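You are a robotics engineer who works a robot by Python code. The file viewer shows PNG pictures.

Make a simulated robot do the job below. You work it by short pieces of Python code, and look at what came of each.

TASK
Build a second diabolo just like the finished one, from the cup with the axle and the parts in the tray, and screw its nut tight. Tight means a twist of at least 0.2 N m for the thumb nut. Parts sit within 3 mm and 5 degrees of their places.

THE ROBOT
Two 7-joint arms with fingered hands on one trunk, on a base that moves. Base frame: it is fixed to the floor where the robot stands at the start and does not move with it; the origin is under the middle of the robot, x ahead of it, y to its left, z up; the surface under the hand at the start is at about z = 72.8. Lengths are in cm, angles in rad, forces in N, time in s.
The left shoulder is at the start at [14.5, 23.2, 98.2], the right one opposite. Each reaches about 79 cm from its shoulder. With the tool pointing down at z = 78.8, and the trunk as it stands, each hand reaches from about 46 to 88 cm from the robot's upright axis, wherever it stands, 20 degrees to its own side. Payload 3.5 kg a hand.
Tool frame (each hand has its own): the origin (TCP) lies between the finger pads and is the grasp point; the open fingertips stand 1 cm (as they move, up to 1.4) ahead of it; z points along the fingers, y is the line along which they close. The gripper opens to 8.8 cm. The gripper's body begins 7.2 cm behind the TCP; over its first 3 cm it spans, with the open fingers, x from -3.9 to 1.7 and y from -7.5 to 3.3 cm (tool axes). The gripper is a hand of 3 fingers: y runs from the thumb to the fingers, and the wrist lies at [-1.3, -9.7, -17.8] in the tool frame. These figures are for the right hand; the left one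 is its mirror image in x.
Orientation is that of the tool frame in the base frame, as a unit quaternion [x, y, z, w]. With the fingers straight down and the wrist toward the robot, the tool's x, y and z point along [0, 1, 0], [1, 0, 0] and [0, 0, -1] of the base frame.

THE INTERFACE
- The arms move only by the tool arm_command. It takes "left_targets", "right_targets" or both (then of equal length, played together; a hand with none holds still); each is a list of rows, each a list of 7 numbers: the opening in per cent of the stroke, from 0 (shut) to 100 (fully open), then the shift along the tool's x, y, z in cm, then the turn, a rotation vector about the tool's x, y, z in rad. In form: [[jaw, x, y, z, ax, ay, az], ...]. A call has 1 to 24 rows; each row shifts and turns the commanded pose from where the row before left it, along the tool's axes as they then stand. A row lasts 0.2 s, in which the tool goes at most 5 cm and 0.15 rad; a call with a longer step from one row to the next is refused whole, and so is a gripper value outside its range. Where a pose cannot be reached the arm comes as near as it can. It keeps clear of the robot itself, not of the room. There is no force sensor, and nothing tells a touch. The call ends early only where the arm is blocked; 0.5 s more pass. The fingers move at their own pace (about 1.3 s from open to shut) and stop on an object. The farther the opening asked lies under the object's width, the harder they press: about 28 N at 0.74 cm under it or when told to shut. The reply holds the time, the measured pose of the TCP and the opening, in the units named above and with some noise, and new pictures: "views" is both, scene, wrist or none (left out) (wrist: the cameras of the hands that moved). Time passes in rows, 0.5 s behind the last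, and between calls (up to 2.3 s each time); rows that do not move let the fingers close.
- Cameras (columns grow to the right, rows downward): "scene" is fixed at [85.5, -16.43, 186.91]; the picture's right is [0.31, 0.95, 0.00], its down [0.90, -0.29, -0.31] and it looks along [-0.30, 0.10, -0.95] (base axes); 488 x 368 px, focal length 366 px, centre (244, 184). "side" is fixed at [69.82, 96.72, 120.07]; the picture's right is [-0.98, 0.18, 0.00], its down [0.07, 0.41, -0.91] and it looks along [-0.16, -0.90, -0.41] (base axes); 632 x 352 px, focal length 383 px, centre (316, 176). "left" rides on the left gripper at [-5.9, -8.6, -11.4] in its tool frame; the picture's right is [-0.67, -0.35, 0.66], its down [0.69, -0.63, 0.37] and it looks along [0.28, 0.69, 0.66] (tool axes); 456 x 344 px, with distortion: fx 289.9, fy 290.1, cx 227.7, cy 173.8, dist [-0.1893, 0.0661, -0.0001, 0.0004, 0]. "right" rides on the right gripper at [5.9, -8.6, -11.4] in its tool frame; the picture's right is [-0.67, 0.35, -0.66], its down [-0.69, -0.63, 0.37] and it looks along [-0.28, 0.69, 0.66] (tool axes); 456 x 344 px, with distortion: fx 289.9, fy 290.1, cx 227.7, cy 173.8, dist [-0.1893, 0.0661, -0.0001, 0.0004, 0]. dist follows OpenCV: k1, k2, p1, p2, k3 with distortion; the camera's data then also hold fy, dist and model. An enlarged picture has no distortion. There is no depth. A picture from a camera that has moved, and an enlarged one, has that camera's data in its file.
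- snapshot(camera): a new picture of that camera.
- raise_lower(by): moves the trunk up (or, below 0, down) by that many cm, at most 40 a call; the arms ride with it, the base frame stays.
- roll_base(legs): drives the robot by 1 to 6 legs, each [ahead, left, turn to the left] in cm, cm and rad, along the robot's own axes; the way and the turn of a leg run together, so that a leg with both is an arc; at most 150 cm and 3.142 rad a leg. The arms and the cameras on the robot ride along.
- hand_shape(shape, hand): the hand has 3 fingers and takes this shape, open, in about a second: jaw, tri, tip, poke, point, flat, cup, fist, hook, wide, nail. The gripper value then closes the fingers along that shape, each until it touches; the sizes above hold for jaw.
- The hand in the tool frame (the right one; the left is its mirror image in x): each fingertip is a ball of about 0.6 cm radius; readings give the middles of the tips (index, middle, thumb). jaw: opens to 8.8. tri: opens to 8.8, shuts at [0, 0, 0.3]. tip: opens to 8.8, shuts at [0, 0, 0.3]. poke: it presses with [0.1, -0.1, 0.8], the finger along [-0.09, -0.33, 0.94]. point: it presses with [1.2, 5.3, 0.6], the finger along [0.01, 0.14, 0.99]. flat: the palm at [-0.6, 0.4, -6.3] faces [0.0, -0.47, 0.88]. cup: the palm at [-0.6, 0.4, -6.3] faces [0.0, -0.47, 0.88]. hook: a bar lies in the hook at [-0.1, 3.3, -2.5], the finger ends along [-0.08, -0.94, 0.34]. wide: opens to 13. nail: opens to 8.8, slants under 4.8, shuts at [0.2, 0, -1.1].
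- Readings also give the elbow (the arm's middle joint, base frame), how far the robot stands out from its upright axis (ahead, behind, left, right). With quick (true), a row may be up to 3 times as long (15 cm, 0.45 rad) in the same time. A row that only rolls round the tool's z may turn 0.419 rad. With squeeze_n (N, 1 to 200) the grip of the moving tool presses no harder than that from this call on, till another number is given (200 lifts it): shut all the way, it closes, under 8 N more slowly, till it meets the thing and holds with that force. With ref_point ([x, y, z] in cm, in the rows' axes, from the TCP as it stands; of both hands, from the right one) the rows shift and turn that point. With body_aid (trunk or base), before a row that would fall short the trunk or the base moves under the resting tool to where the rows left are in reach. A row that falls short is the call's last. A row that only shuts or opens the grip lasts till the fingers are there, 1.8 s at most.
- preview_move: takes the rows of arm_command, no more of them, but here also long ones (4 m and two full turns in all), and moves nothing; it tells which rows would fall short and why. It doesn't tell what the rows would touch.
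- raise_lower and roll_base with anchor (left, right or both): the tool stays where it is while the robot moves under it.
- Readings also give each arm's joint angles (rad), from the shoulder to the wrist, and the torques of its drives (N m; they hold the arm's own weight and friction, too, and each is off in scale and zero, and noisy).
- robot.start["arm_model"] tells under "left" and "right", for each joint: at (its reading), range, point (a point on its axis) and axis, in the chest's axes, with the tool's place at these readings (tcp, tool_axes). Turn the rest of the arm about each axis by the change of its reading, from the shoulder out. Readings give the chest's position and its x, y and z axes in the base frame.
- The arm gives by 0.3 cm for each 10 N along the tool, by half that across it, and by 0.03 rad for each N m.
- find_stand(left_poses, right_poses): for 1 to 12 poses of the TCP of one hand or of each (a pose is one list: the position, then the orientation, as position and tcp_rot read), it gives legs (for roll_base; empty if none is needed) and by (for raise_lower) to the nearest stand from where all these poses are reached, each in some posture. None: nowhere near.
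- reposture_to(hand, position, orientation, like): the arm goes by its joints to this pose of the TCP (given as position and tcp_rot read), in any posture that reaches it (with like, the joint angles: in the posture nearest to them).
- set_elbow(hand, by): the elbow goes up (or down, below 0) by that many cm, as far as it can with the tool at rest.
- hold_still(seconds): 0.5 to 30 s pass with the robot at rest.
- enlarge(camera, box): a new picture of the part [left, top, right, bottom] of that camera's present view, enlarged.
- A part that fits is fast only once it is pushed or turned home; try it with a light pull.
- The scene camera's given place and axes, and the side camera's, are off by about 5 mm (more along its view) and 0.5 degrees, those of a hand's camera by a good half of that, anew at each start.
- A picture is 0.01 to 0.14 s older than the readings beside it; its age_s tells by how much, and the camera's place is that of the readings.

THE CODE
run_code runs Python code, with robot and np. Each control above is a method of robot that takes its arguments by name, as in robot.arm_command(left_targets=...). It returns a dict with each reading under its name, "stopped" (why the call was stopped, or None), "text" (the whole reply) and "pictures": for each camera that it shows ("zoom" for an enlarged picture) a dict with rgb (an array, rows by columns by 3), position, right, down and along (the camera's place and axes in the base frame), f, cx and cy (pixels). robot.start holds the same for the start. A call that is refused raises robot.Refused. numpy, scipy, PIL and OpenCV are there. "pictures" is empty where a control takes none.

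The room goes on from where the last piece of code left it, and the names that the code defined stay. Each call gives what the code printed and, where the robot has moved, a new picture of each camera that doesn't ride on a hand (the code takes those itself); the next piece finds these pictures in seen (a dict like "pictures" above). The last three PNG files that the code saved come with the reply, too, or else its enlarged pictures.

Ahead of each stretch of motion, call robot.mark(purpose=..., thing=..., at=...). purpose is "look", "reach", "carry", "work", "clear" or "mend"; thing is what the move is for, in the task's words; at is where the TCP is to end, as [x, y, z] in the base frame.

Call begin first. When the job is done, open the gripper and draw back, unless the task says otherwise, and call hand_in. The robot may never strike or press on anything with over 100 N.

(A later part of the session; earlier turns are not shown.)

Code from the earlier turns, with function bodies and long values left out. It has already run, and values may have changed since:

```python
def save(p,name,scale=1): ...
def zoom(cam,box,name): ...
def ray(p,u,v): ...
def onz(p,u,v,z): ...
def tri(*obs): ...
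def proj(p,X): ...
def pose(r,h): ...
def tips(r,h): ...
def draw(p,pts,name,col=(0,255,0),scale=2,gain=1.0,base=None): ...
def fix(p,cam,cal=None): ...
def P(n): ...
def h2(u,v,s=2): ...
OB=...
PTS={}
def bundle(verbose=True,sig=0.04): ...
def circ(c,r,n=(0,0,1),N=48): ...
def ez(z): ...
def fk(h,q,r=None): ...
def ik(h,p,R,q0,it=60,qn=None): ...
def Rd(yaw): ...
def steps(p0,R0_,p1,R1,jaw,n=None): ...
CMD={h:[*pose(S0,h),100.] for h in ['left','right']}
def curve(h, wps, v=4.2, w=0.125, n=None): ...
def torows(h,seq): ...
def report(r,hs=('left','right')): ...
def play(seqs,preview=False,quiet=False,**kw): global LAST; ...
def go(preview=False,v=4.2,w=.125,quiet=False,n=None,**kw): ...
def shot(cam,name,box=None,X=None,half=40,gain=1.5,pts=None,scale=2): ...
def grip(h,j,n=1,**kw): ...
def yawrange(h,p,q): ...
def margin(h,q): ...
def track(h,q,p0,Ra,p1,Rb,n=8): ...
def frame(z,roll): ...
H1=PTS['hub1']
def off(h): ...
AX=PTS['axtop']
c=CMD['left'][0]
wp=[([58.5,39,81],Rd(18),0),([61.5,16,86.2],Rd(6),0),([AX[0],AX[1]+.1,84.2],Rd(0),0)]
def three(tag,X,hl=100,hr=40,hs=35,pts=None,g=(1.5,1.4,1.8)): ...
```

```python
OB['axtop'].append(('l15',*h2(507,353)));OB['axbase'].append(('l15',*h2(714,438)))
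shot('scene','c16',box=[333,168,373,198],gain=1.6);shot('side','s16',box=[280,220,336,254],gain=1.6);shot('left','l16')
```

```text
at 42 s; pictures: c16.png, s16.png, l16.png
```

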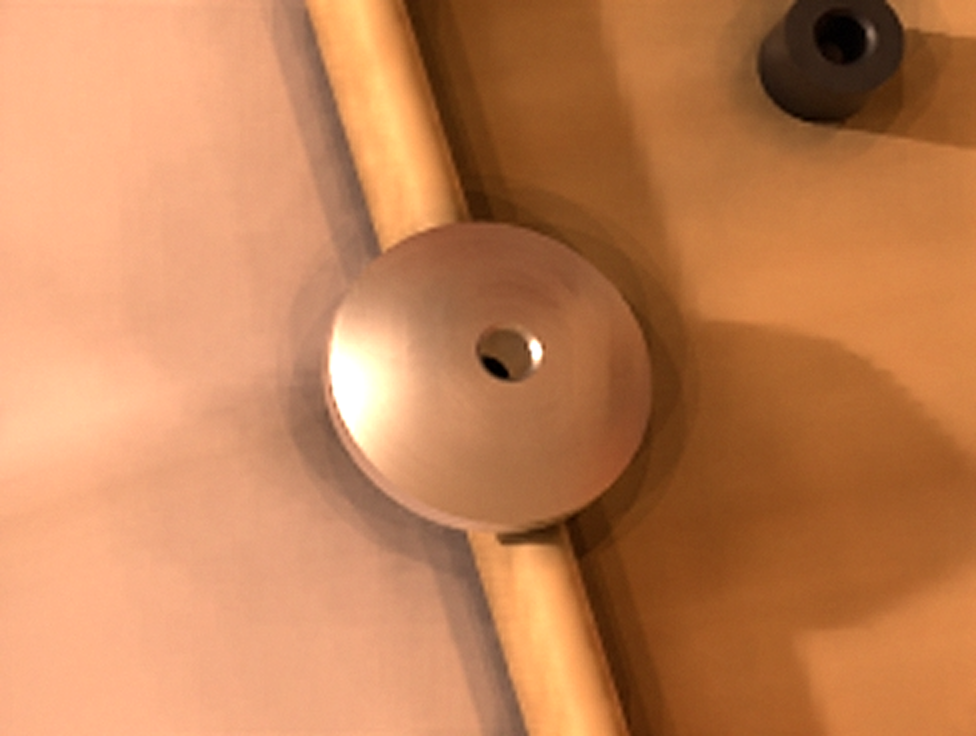

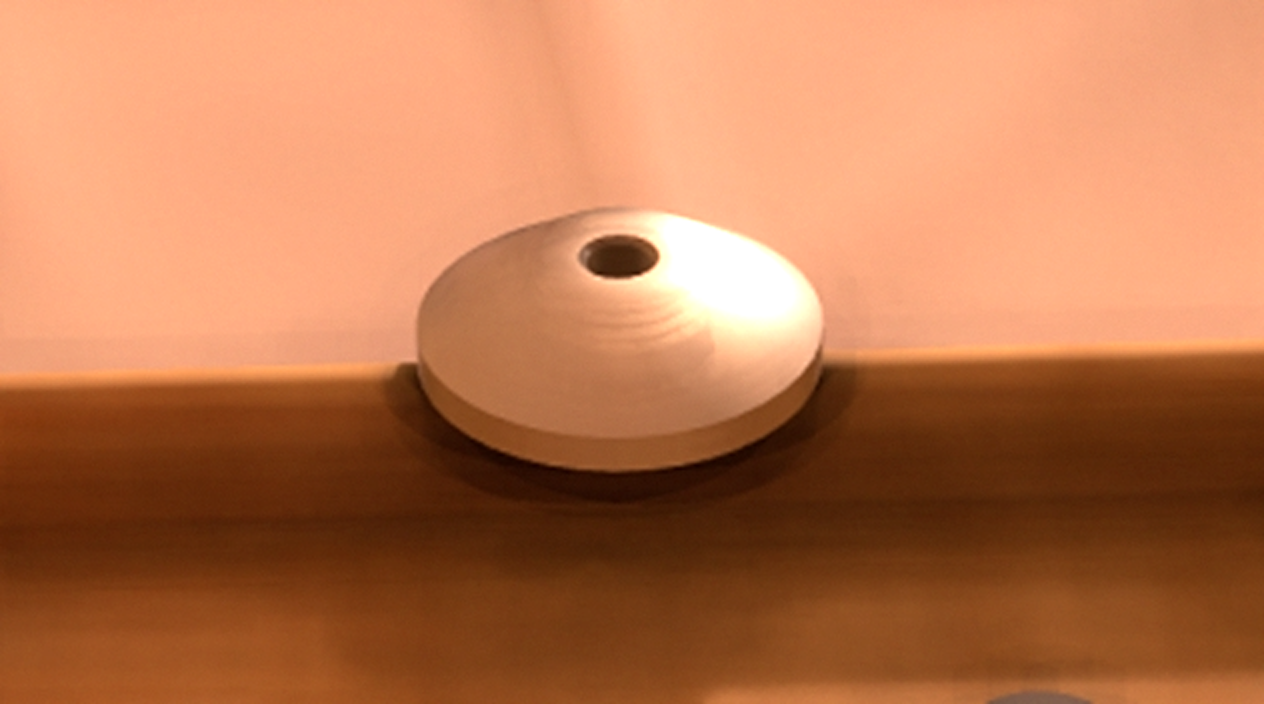

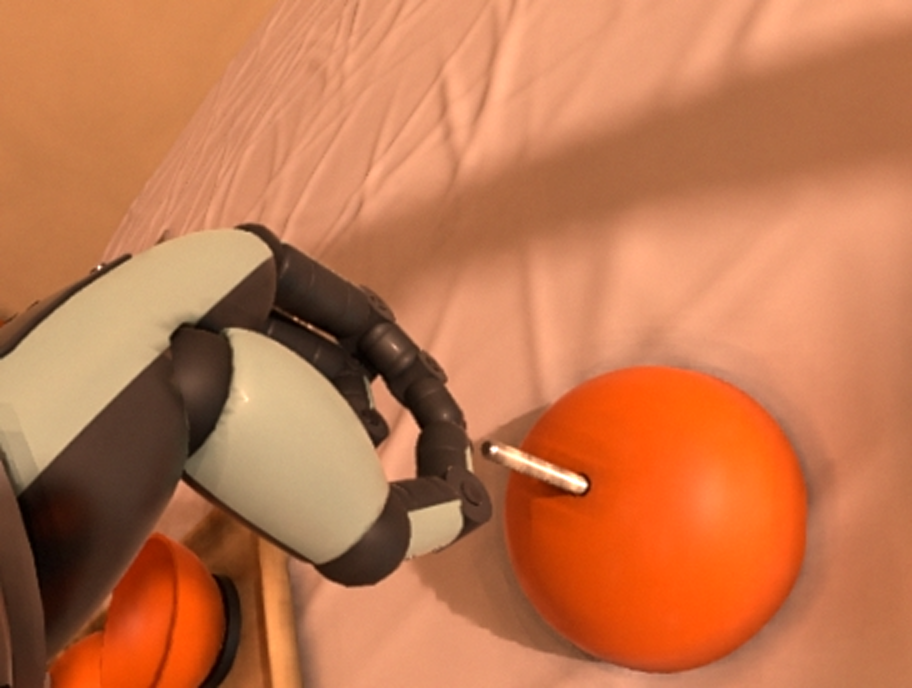

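```python
OB['hub1b']=[('c16',*h2(510,353)),('s16',*h2(619,257))]
bundle(False);HB=PTS['hub1b'];print(HB,PTS['axtop'],PTS['axbase'])
print('rim dir',onz(P('c16'),*h2(355,0),HB[2]-1.2),onz(P('c16'),*h2(578,735),HB[2]-1.2))
robot.mark(purpose='mend',thing='hub',at=[HB[0],HB[1],HB[2]-.7])
YB=45
r=go(left=[([62.5,9,86],Rd(8),20),([HB[0]+.2,HB[1],80.5],Rd(YB),100)])
r=robot.hand_shape(shape='jaw',hand='left');LAST=r;CMD['left'][2]=100;report(r,['left'])
three('17',HB,pts=np.vstack([HB,circ(HB-ez(.8),2.1)]),hl=70,hr=30)
```

```text
[60.159 28.205 75.725] [63.216  3.909 83.376] [63.214  3.922 78.104]
rim dir [54.651 28.708 74.525] [65.01  27.434 74.525]
t 44.5 stopped None
left [60.16 28.09 80.64] err [-0.199 -0.115  0.14 ] rot [0.09 0.21 0.23] gap 7.59 tips [[0.09, 4.89, 0.19], [0.8, -0.27, -3.84], [0.02, -4.97, 0.04]] elbow [30.47, 40.03, 102.14] q [1.513, 1.611, -1.138, 2.035, 1.588, -1.784, 2.22] tq [7.96, 4.1, 3.92, -0.52, -0.47, -0.01, 0.04]
t 45.9 stopped None
left [60.17 28.07 80.63] err [-0.189 -0.135  0.13 ] rot [0.09 0.21 0.23] gap 7.7 tips [[-0.45, 5.04, 0.2], [0.92, 4.54, 0.34], [0.02, -4.97, 0.04]] elbow [30.47, 40.03, 102.14] q [1.513, 1.611, -1.138, 2.035, 1.588, -1.784, 2.22] tq [7.64, 4.86, 4.06, -0.46, -0.49, 0.0, 0.0]
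at 52 s; pictures: scene, side, l17.png, r17.png, s17.png
```

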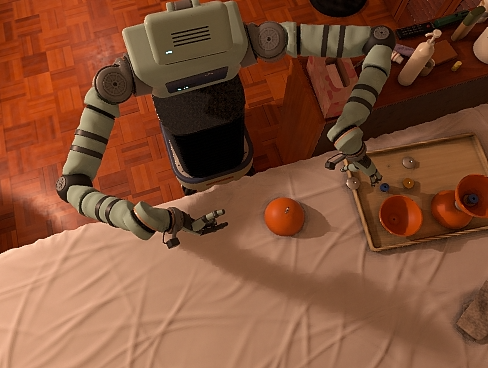

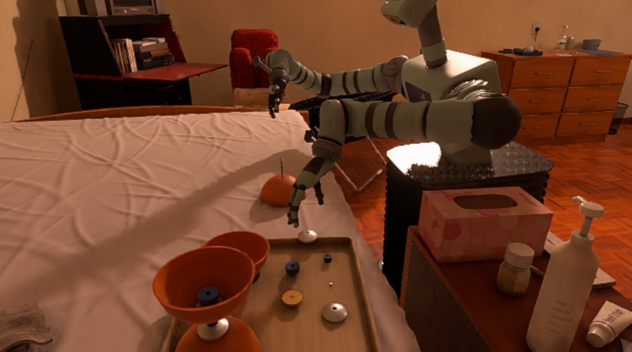

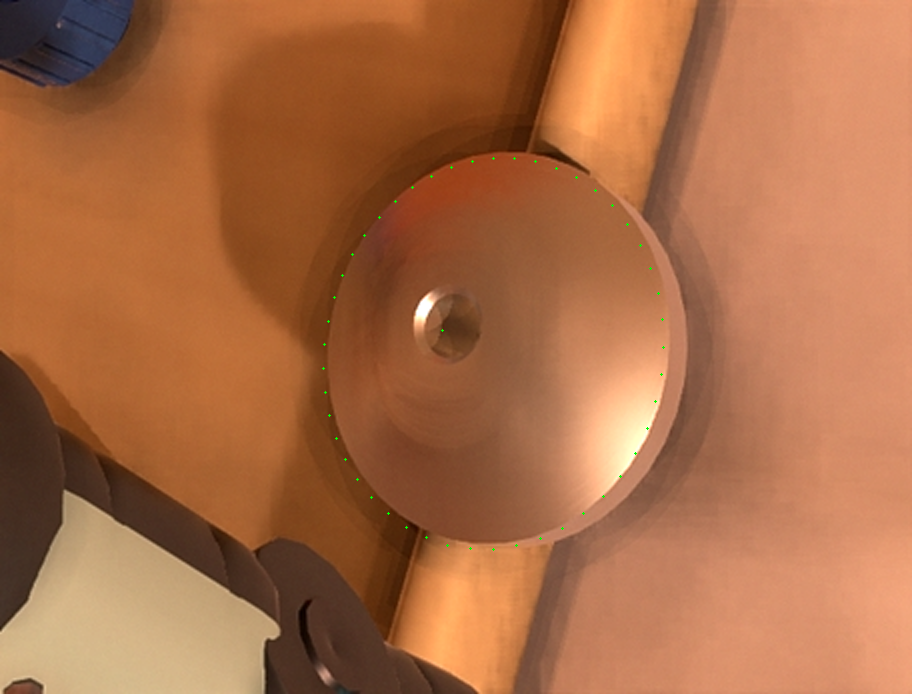

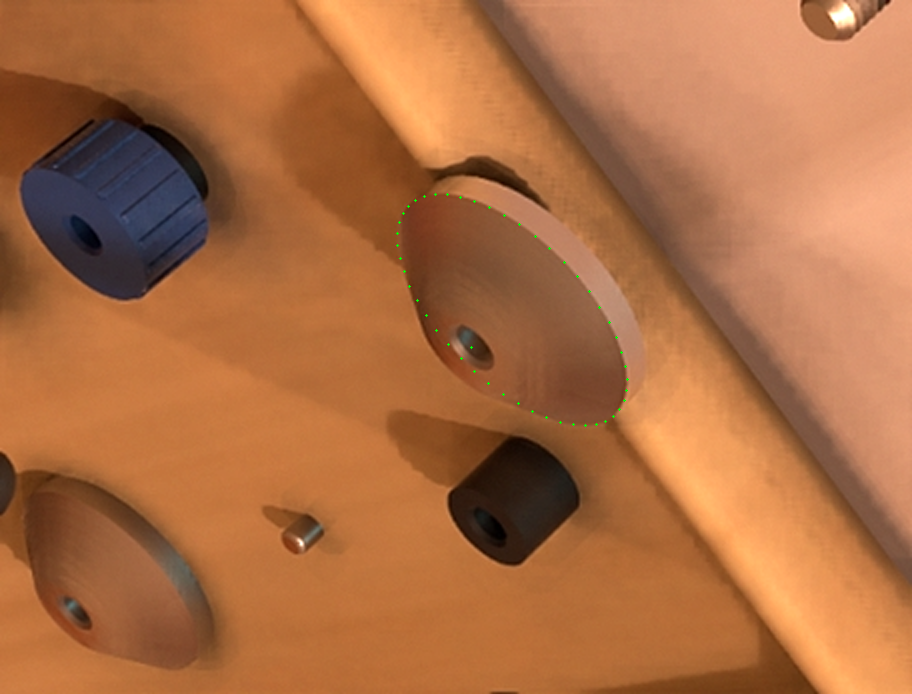

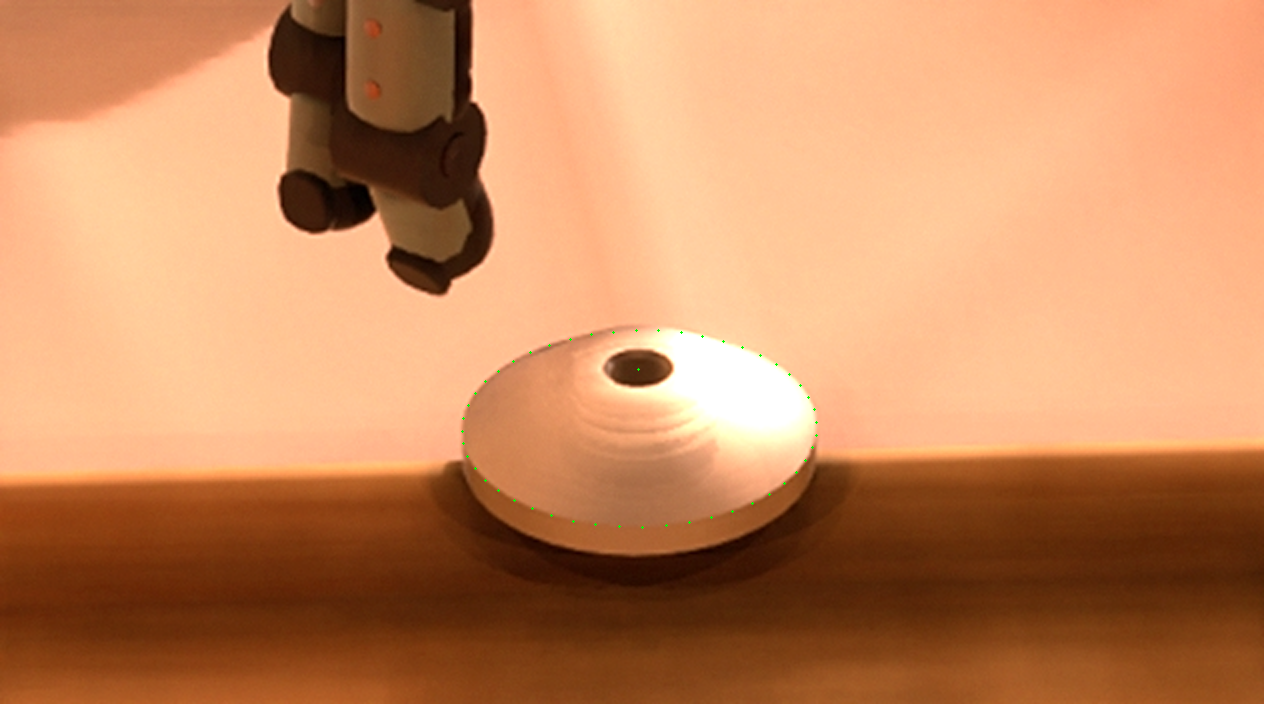

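```python
OB['hub1b']+=[('l17',*h2(448,325)),('r17',*h2(472,348))];bundle(False);HB=PTS['hub1b'];print(HB)
g=np.array([HB[0],HB[1],HB[2]-1.02+.3])-Rd(YB)@np.array([.15,-.05,0]);c=g-off('left')-ez(.05)
r=go(left=[(c+ez(2.2),None,60),(c,None,60)],v=1.4)
print(g,tips(r,'left'))
three('18',HB,pts=np.vstack([HB,tips(r,'left')]),hl=100,hr=30)
```

```text
[60.182 28.202 75.713]
t 55.4 stopped None
left [60.39 28.17 75.06] err [-0.123 -0.096  0.247] rot [0.09 0.21 0.23] gap 5.48 tips [[-0.53, 3.23, 0.43], [0.93, 3.28, 0.37], [-0.03, -3.15, 0.29]] elbow [31.04, 40.26, 99.8] q [1.403, 1.55, -1.175, 2.007, 1.422, -1.679, 2.244] tq [8.29, 5.38, 3.84, -0.08, -0.46, 0.01, 0.02]
[60.324 28.131 74.993] [[63.04  30.09  74.623]
 [62.039 31.154 74.688]
 [58.192 25.913 74.775]]
at 55 s; pictures: scene, side, l18.png, r18.png, s18.png
```

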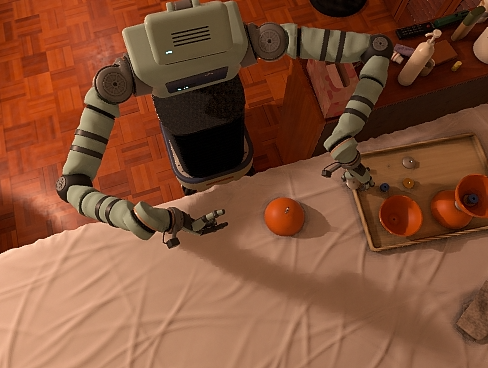

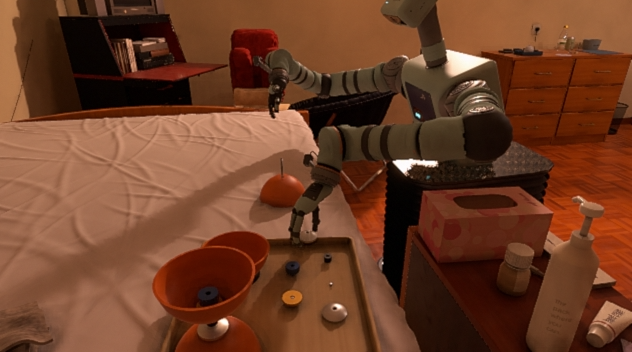

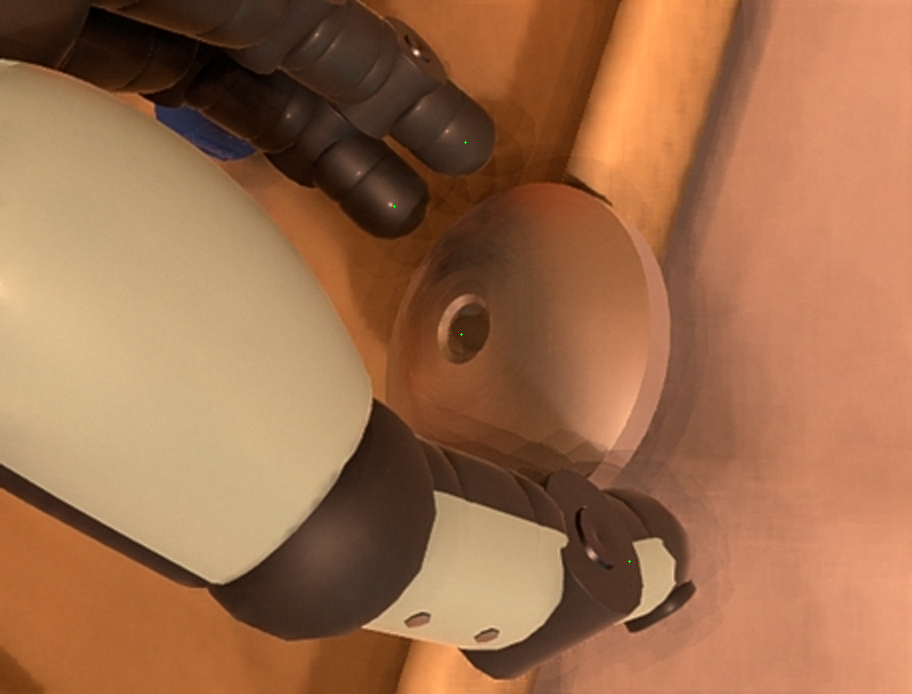

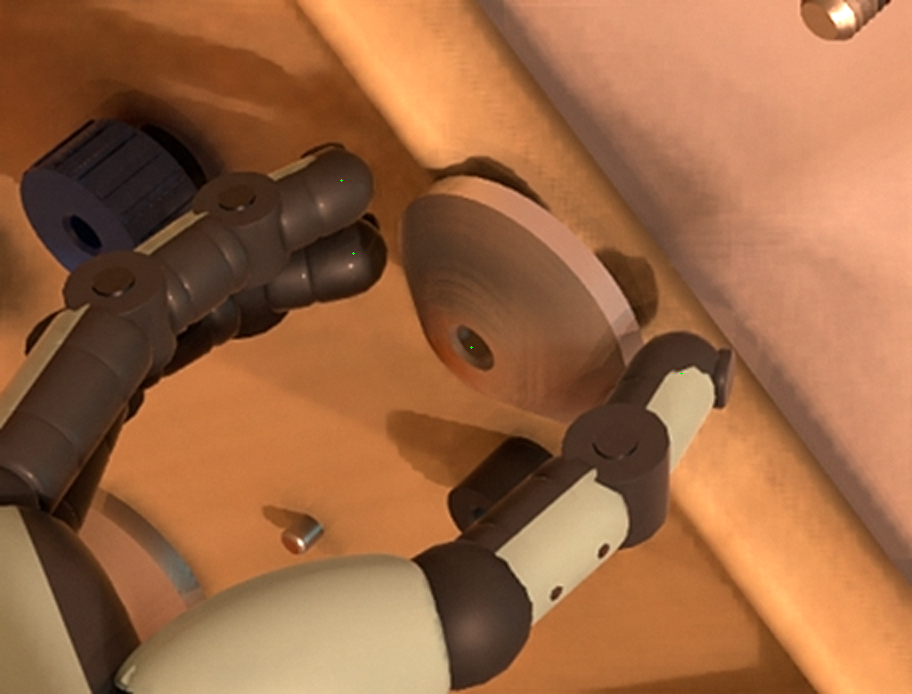

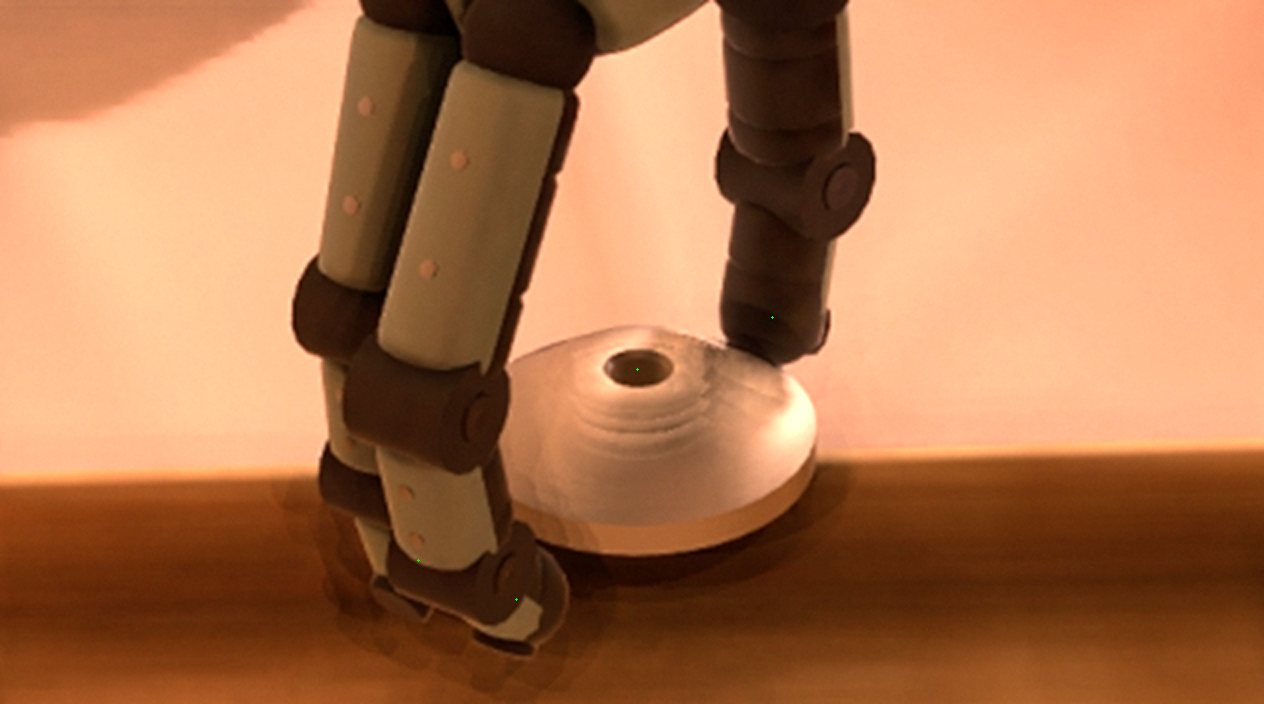

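```python
c=CMD['left'][0]-ez(.1)
r=play({'left':[(c,CMD['left'][1],60),(c,CMD['left'][1],0)]},squeeze_n=6)
print(tips(r,'left'))
three('19',HB,pts=np.vstack([HB,tips(r,'left')]),hl=100,hr=30)
```

```text
t 57.1 stopped None
left [60.27 28.12 74.92] err [-0.243 -0.146  0.207] rot [0.09 0.21 0.23] gap 3.52 tips [[-0.47, 2.17, 0.44], [0.9, 2.06, 0.3], [0.03, -2.77, 0.32]] elbow [30.8, 40.2, 99.8] q [1.4, 1.55, -1.175, 2.007, 1.419, -1.677, 2.246] tq [7.87, 5.32, 4.02, -0.06, -0.45, -0.02, 0.02]
[[62.13  29.33  74.475]
 [61.081 30.217 74.62 ]
 [58.297 26.175 74.604]]
at 57 s; pictures: scene, side, l19.png, r19.png, s19.png
```

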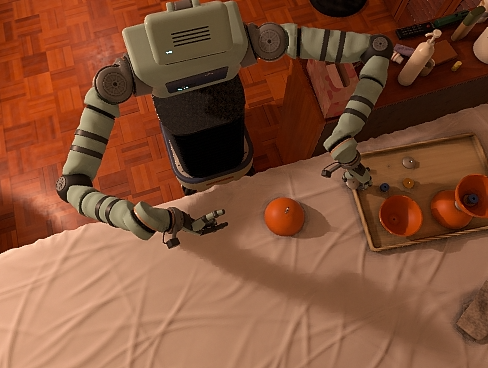

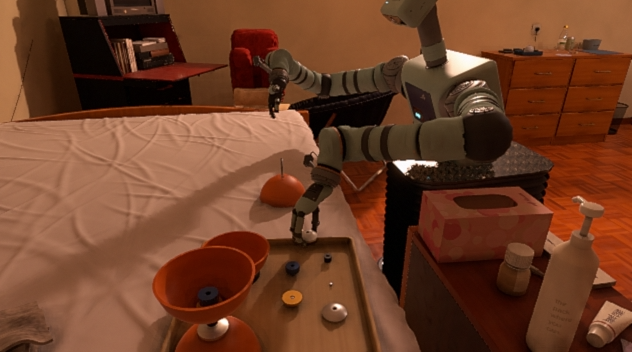

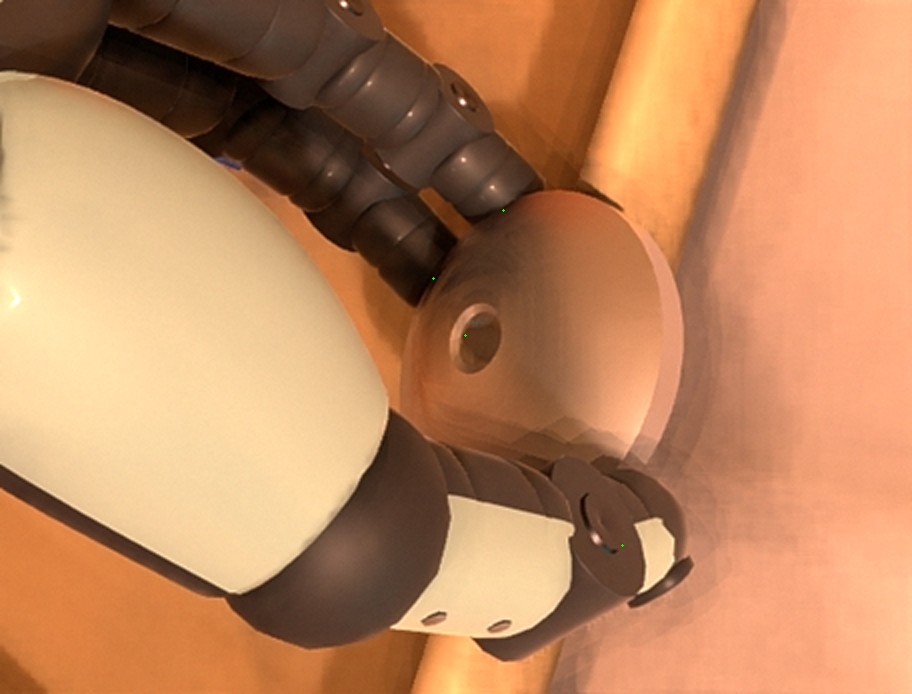

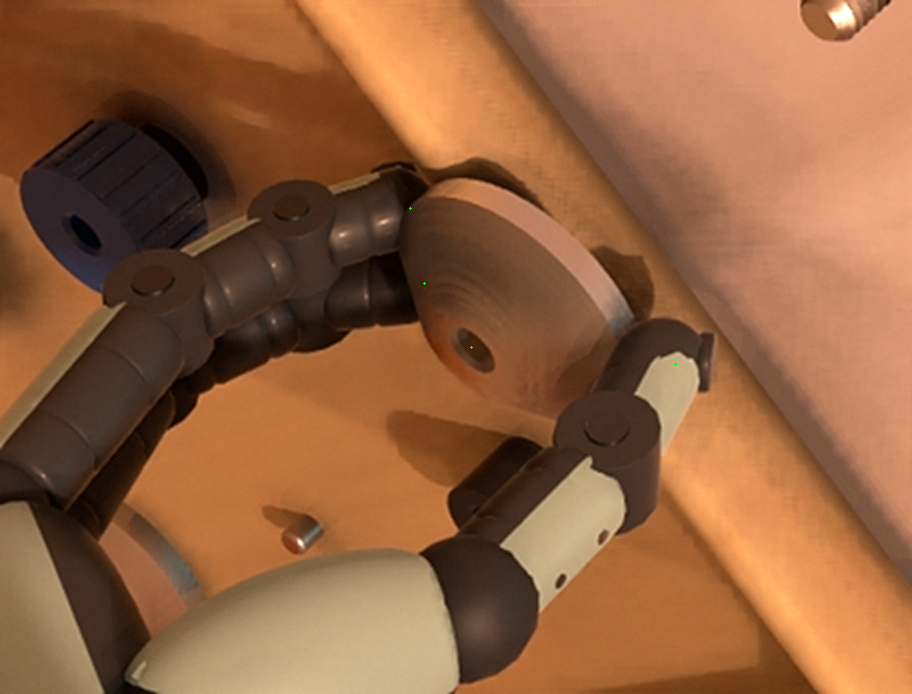

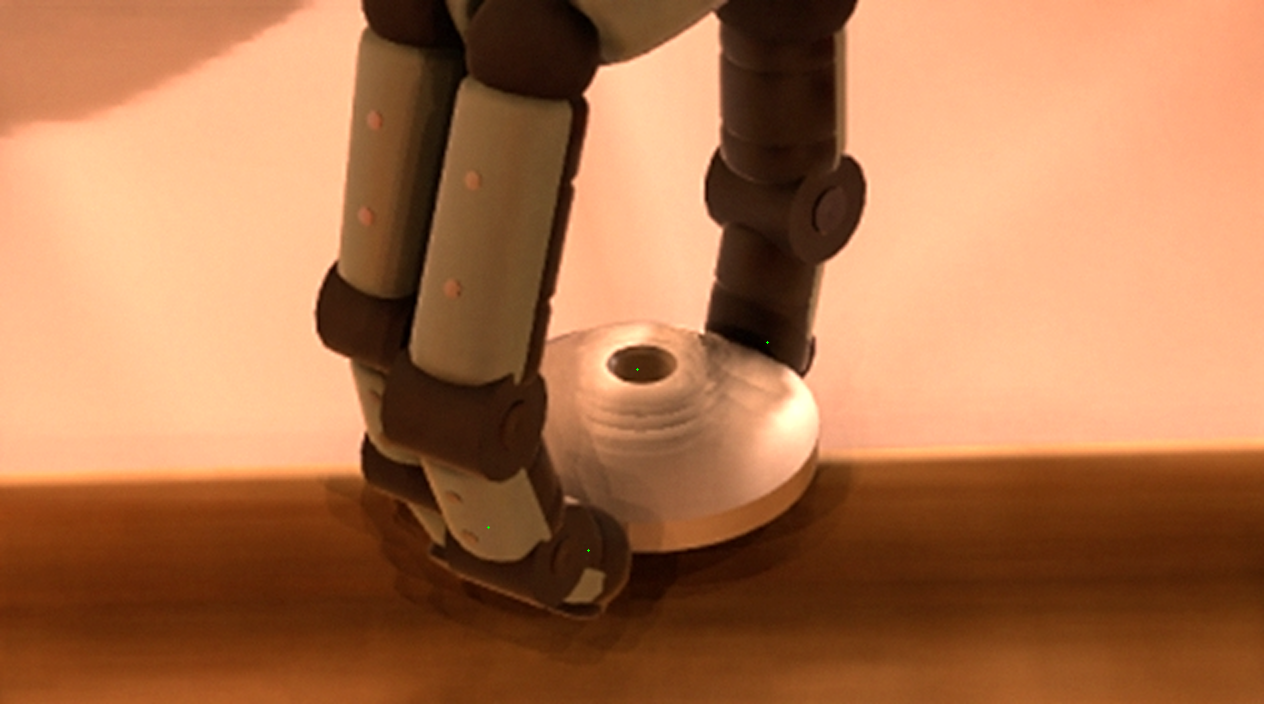

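```python
X,e=tri((P('l19'),*h2(475,339)),(P('r19'),*h2(473,351)),(P('s19'),*h2(642,364)));p,R=pose(LAST,'left');print(X,e,R.T@(X-p))
robot.mark(purpose='carry',thing='hub',at=[AX[0],AX[1],78.6])
box=[165,150,335,280]
shot('left','l20a',box=box)
c=CMD['left'][0]
r=play({'left':[(c+ez(z),CMD['left'][1],0) for z in (.4,.9)]})
shot('left','l20b',box=box);shot('right','r20',X=HB,half=30)
```

```text
[60.13  28.089 75.721] [0.054 0.054 0.028] [ 0.081 -0.122 -0.8  ]
t 58.0 stopped None
left [60.28 28.14 75.84] err [-0.233 -0.126  0.227] rot [0.09 0.21 0.23] gap 3.61 tips [[-0.49, 2.14, 0.35], [0.9, 2.06, 0.3], [0.0, -2.74, 0.12]] elbow [30.78, 40.05, 100.31] q [1.414, 1.562, -1.166, 2.014, 1.445, -1.691, 2.239] tq [8.23, 5.56, 3.95, -0.35, -0.41, 0.07, -0.04]
at 58 s; pictures: scene, side, l20a.png, l20b.png, r20.png
```

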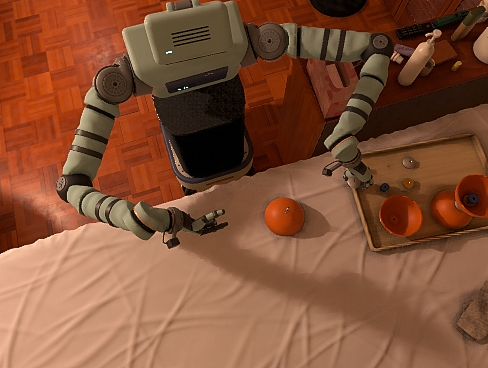

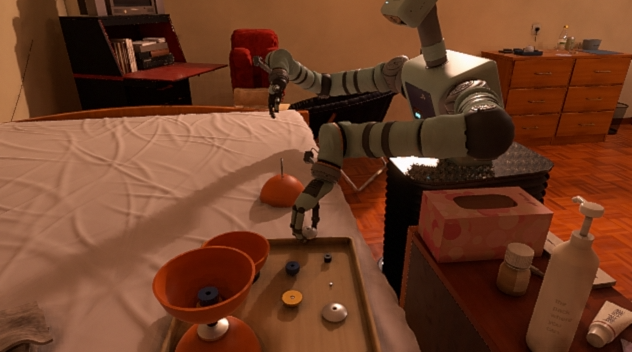

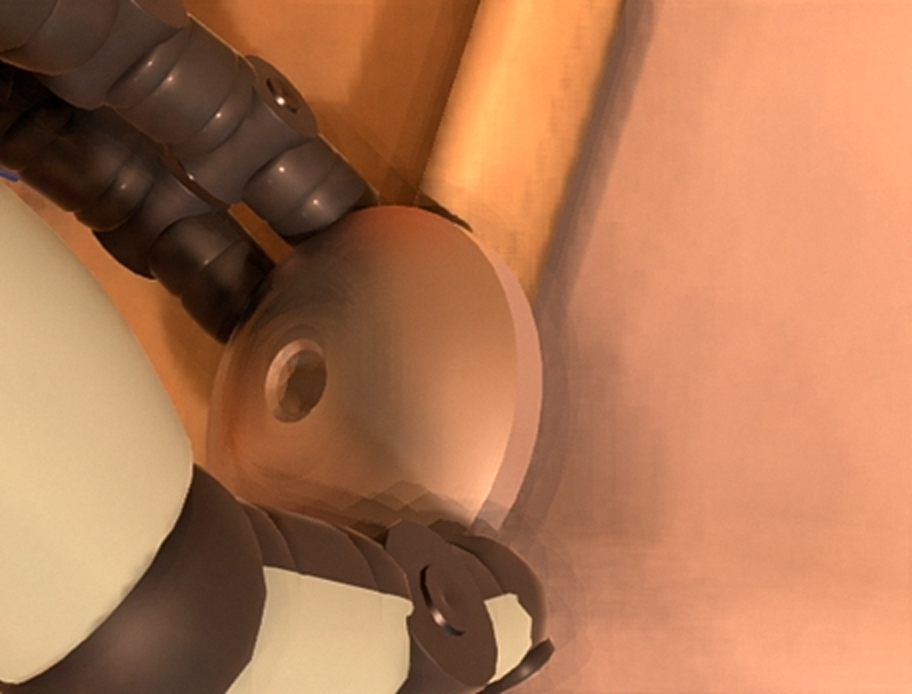

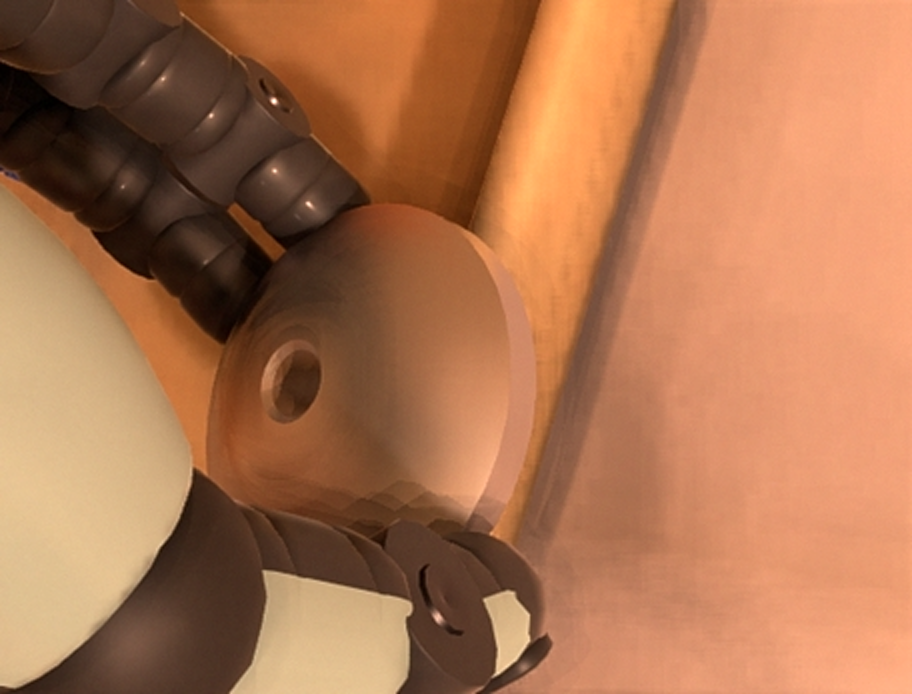

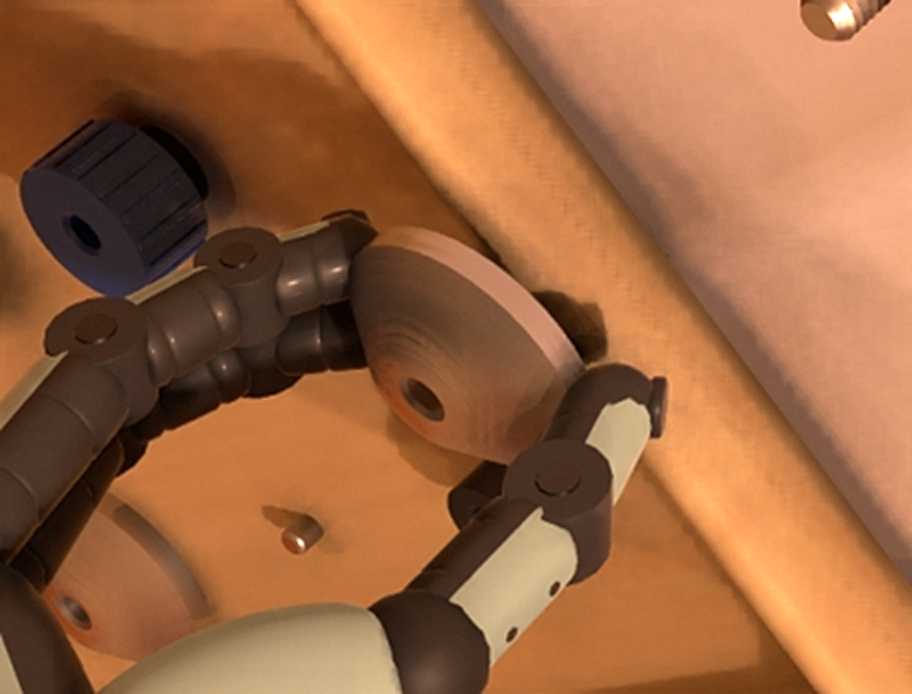

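```python
AX=PTS['axtop'];YS=5
inh=np.array([.08,-.12,-.85])
t=AX+ez(1.2+.5)-Rd(YS)@inh-np.array([-.33,-.12,.22])
r=go(left=[([60.8,25,80],Rd(38),0),([t[0]-.1,t[1]+2,86],Rd(YS+3),0),(t,Rd(YS),0)],v=3.2)
p,R=pose(r,'left');X=p+R@inh;print(X-AX)
three('21',AX+ez(.8),pts=np.vstack([AX,X,circ(X-ez(.8),2.1),circ(X-ez(1.2),2.1)]),hl=80,hr=40,hs=30)
```

```text
t 60.8 stopped None
left [63.58  3.81 84.34] err [-0.103 -0.155  0.337] rot [0.23 0.25 0.11] gap 3.61 tips [[-0.49, 2.14, 0.35], [1.08, 2.06, 0.26], [0.0, -2.74, 0.12]] elbow [42.18, 30.74, 100.07] q [1.751, 1.098, -1.114, 1.969, 1.611, -1.833, 1.929] tq [10.6, 3.34, 4.43, -0.71, -0.5, 0.15, 0.0]
[ 0.23  -0.039  1.818]
at 61 s; pictures: scene, side, l21.png, r21.png, s21.png
```

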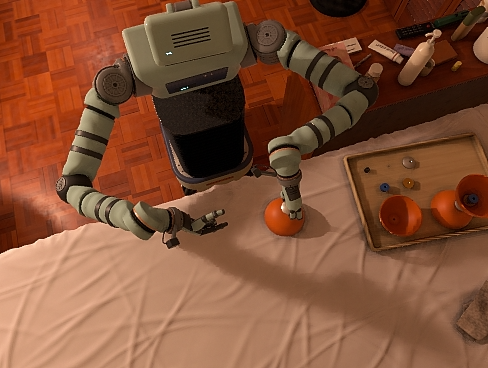

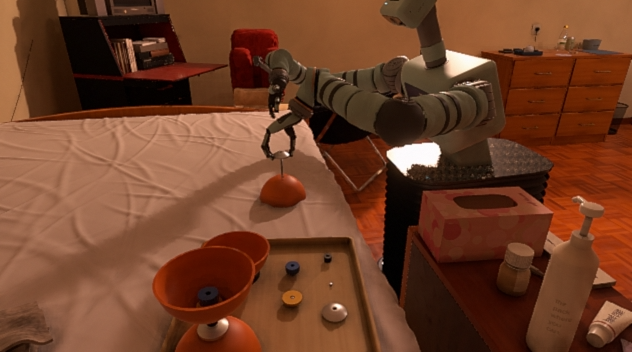

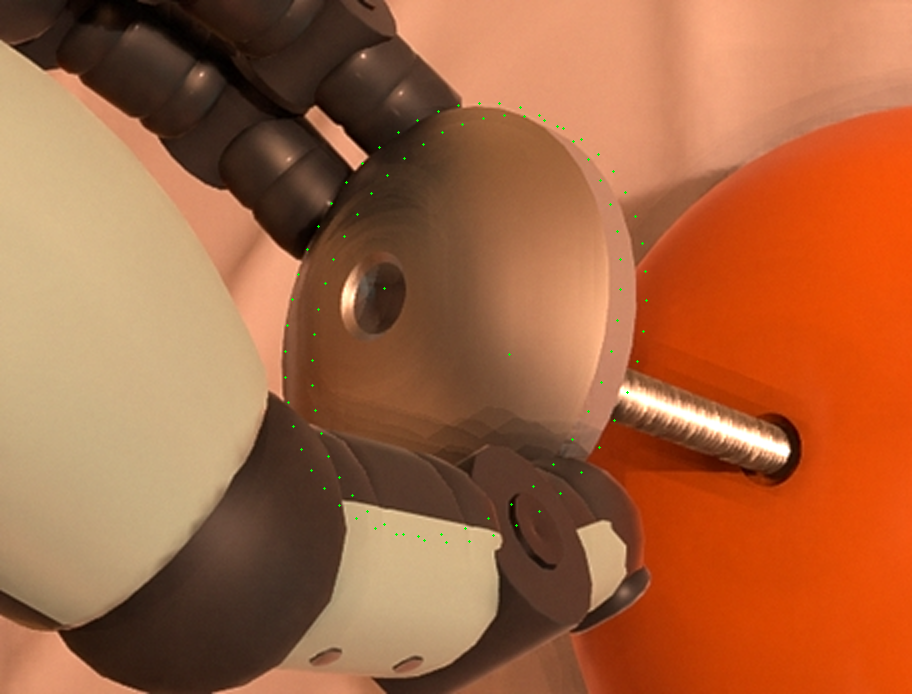

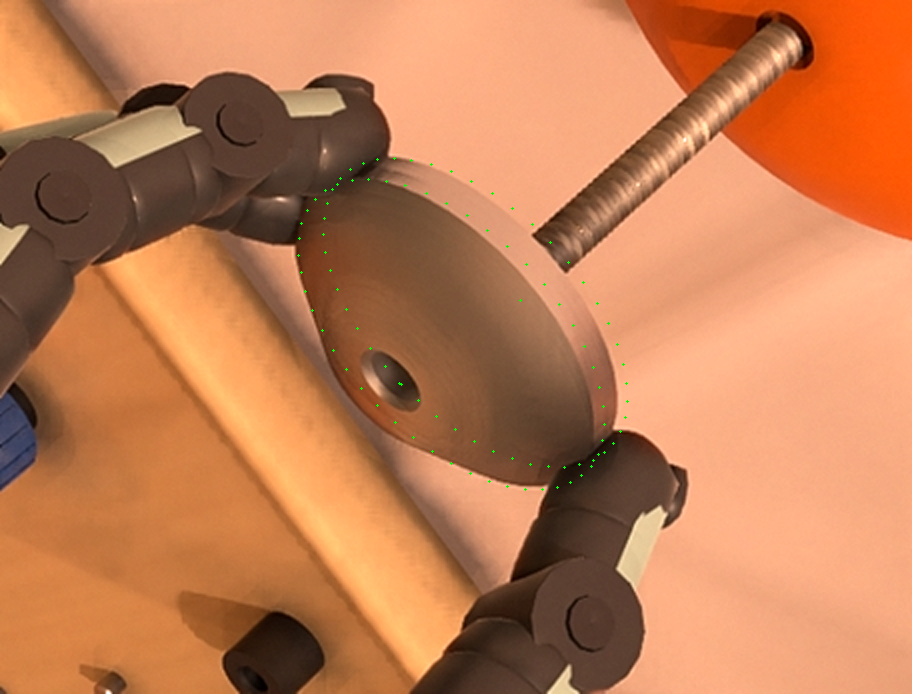

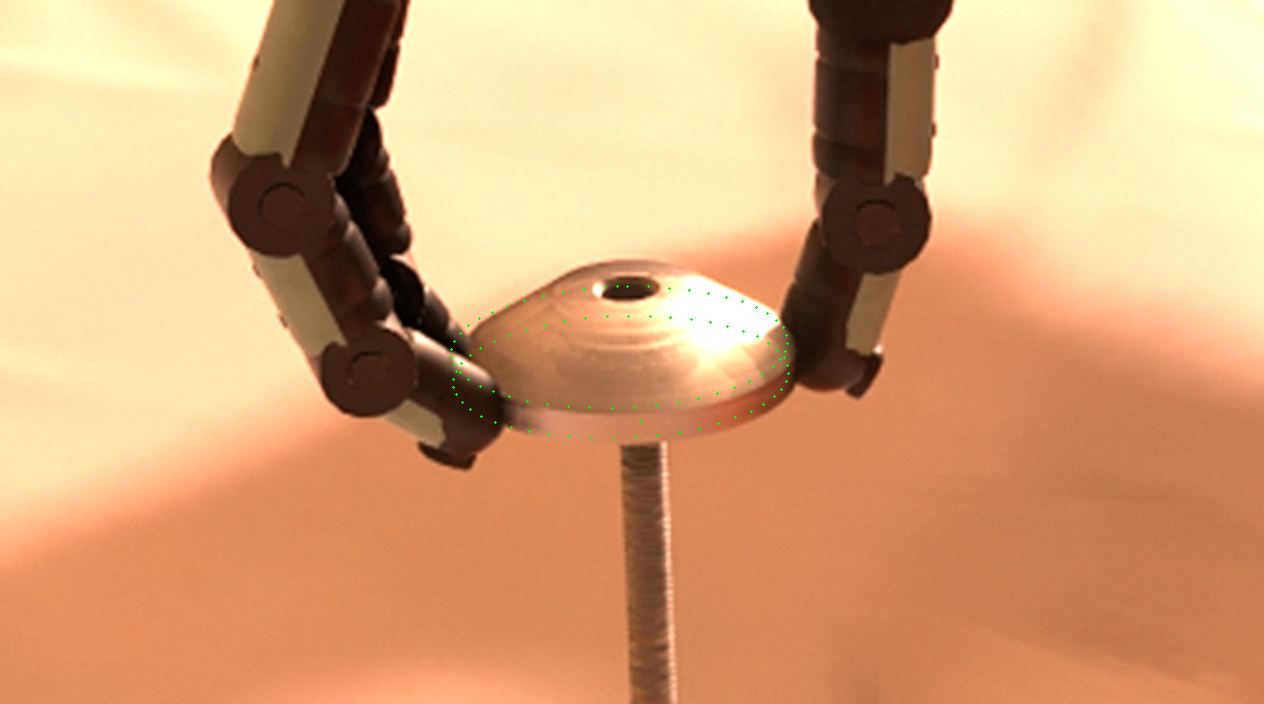

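```python
AXB=PTS['axbase'].copy();AX=PTS['axtop'].copy()
def rel(n,uv,X=None):
    q=P(n);X=AXB if X is None else X;o,d=ray(q,*h2(*uv));e=(X-o)-d*((X-o)@d);q['position']=q['position']+e;print(n,'shift',e);return q
X,e=tri((rel('l21',(772,450)),*h2(373,295)),(rel('r21',(786,40)),*h2(391,380)),(P('s21'),*h2(626,288)))
p,R=pose(LAST,'left');print(X-AX,e,R.T@(X-p))
d=AX-X;d[2]=0
c=CMD['left'][0]+d;want=p+d
r=play({'left':[(c-ez(.15),CMD['left'][1],0),(c-ez(.45),CMD['left'][1],0)]});print('off',pose(r,'left')[0]-want)
three('22',AX+ez(.3),pts=np.vstack([AX+ez(z) for z in (0,1.2,1.4,1.6)]),hl=80,hr=40,hs=30)
```

```text
l21 shift [-0.015 -0.026 -0.017]
r21 shift [-0.142 -0.008  0.012]
[0.157 0.042 1.836] [0.04  0.002 0.041] [ 0.167 -0.186 -0.867]
t 61.5 stopped None
left [63.45  3.82 83.83] err [-0.076 -0.104  0.277] rot [0.23 0.25 0.11] gap 3.61 tips [[-0.49, 2.14, 0.35], [1.08, 2.06, 0.26], [0.0, -2.74, 0.12]] elbow [42.0, 30.8, 99.49] q [1.742, 1.098, -1.117, 1.977, 1.599, -1.827, 1.934] tq [10.67, 2.67, 4.11, -0.2, -0.43, 0.09, 0.03]
off [ 0.027  0.052 -0.51 ]
at 62 s; pictures: scene, side, l22.png, r22.png, s22.png
```

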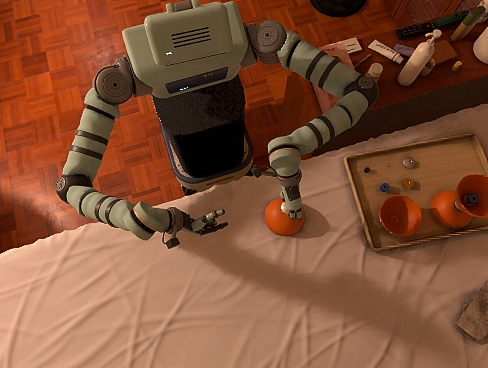

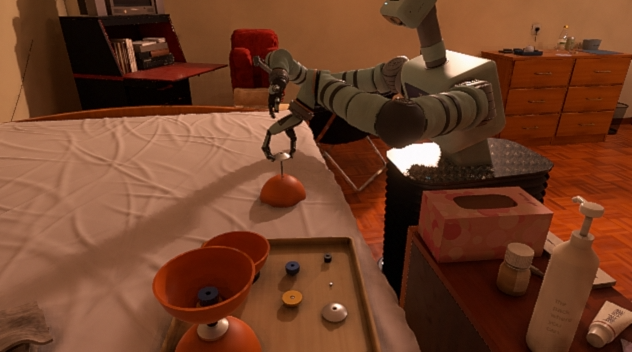

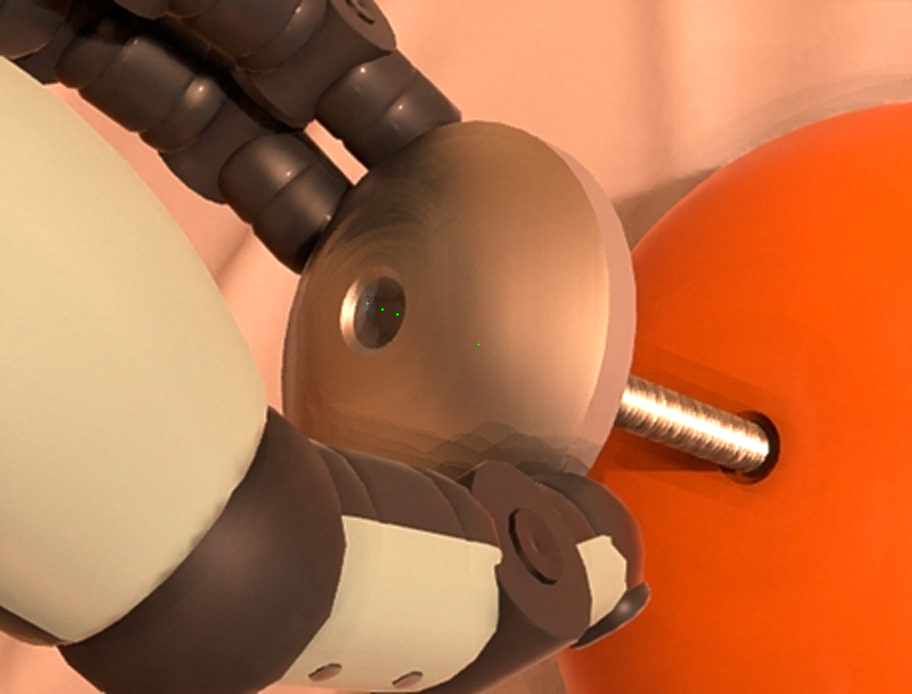

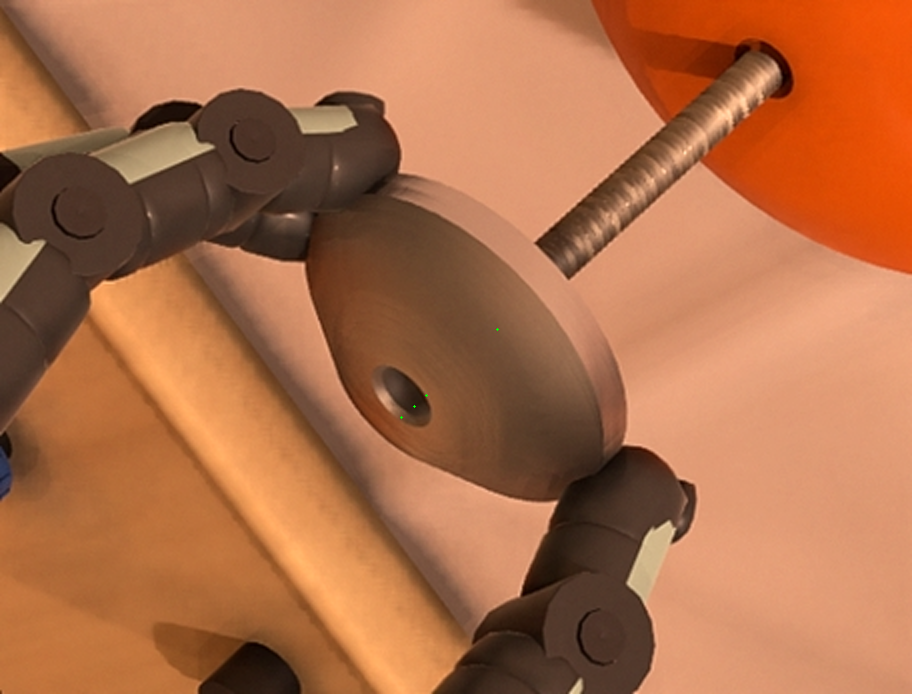

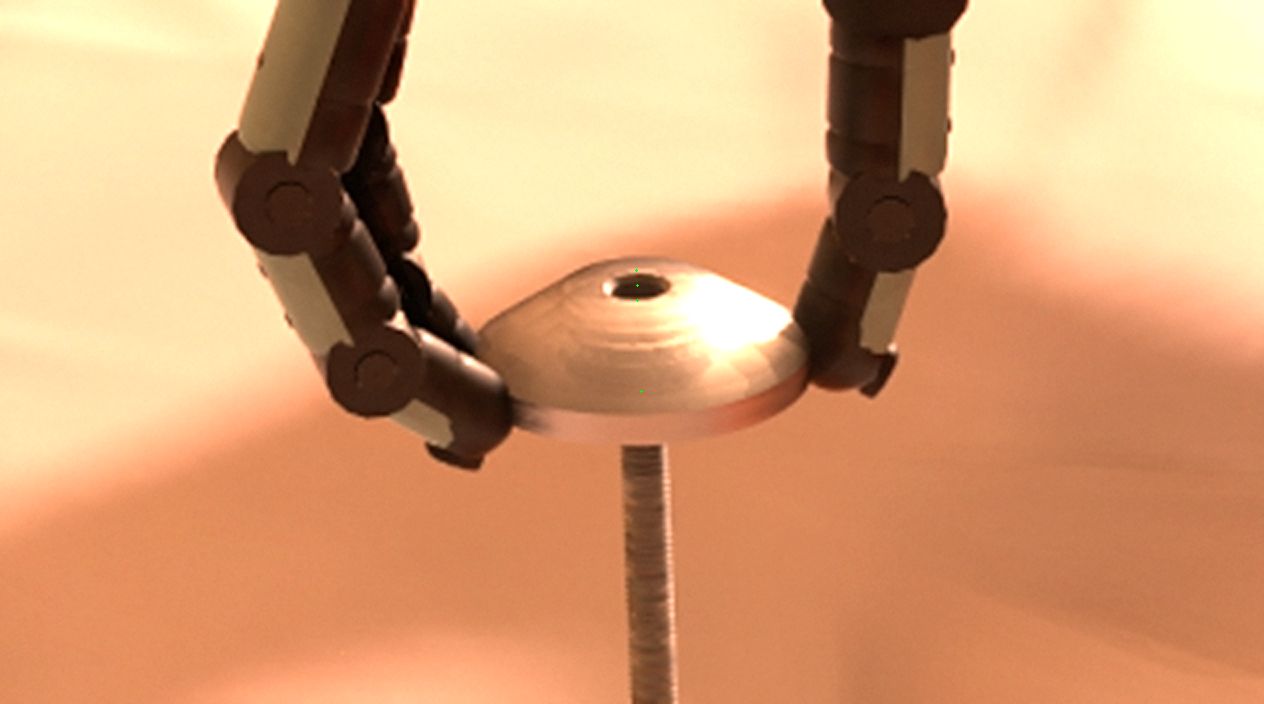

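```python
c=CMD['left'][0]+np.array([0,-.04,0])
r=play({'left':[(c-ez(z),CMD['left'][1],0) for z in (.15,.35,.6,.9,1.3)]})
three('23',AX-ez(.8),pts=np.vstack([AX+ez(z) for z in (0,.1)]),hl=80,hr=40,hs=30)
```

```text
t 63.0 stopped None
left [63.42  3.71 82.46] err [-0.106 -0.174  0.207] rot [0.23 0.25 0.11] gap 3.61 tips [[-0.49, 2.14, 0.35], [1.08, 2.06, 0.26], [0.0, -2.74, 0.12]] elbow [42.3, 30.64, 99.21] q [1.714, 1.089, -1.126, 1.981, 1.56, -1.81, 1.939] tq [11.02, 2.84, 4.22, -0.01, -0.54, 0.07, -0.01]
at 63 s; pictures: scene, side, l23.png, r23.png, s23.png
```

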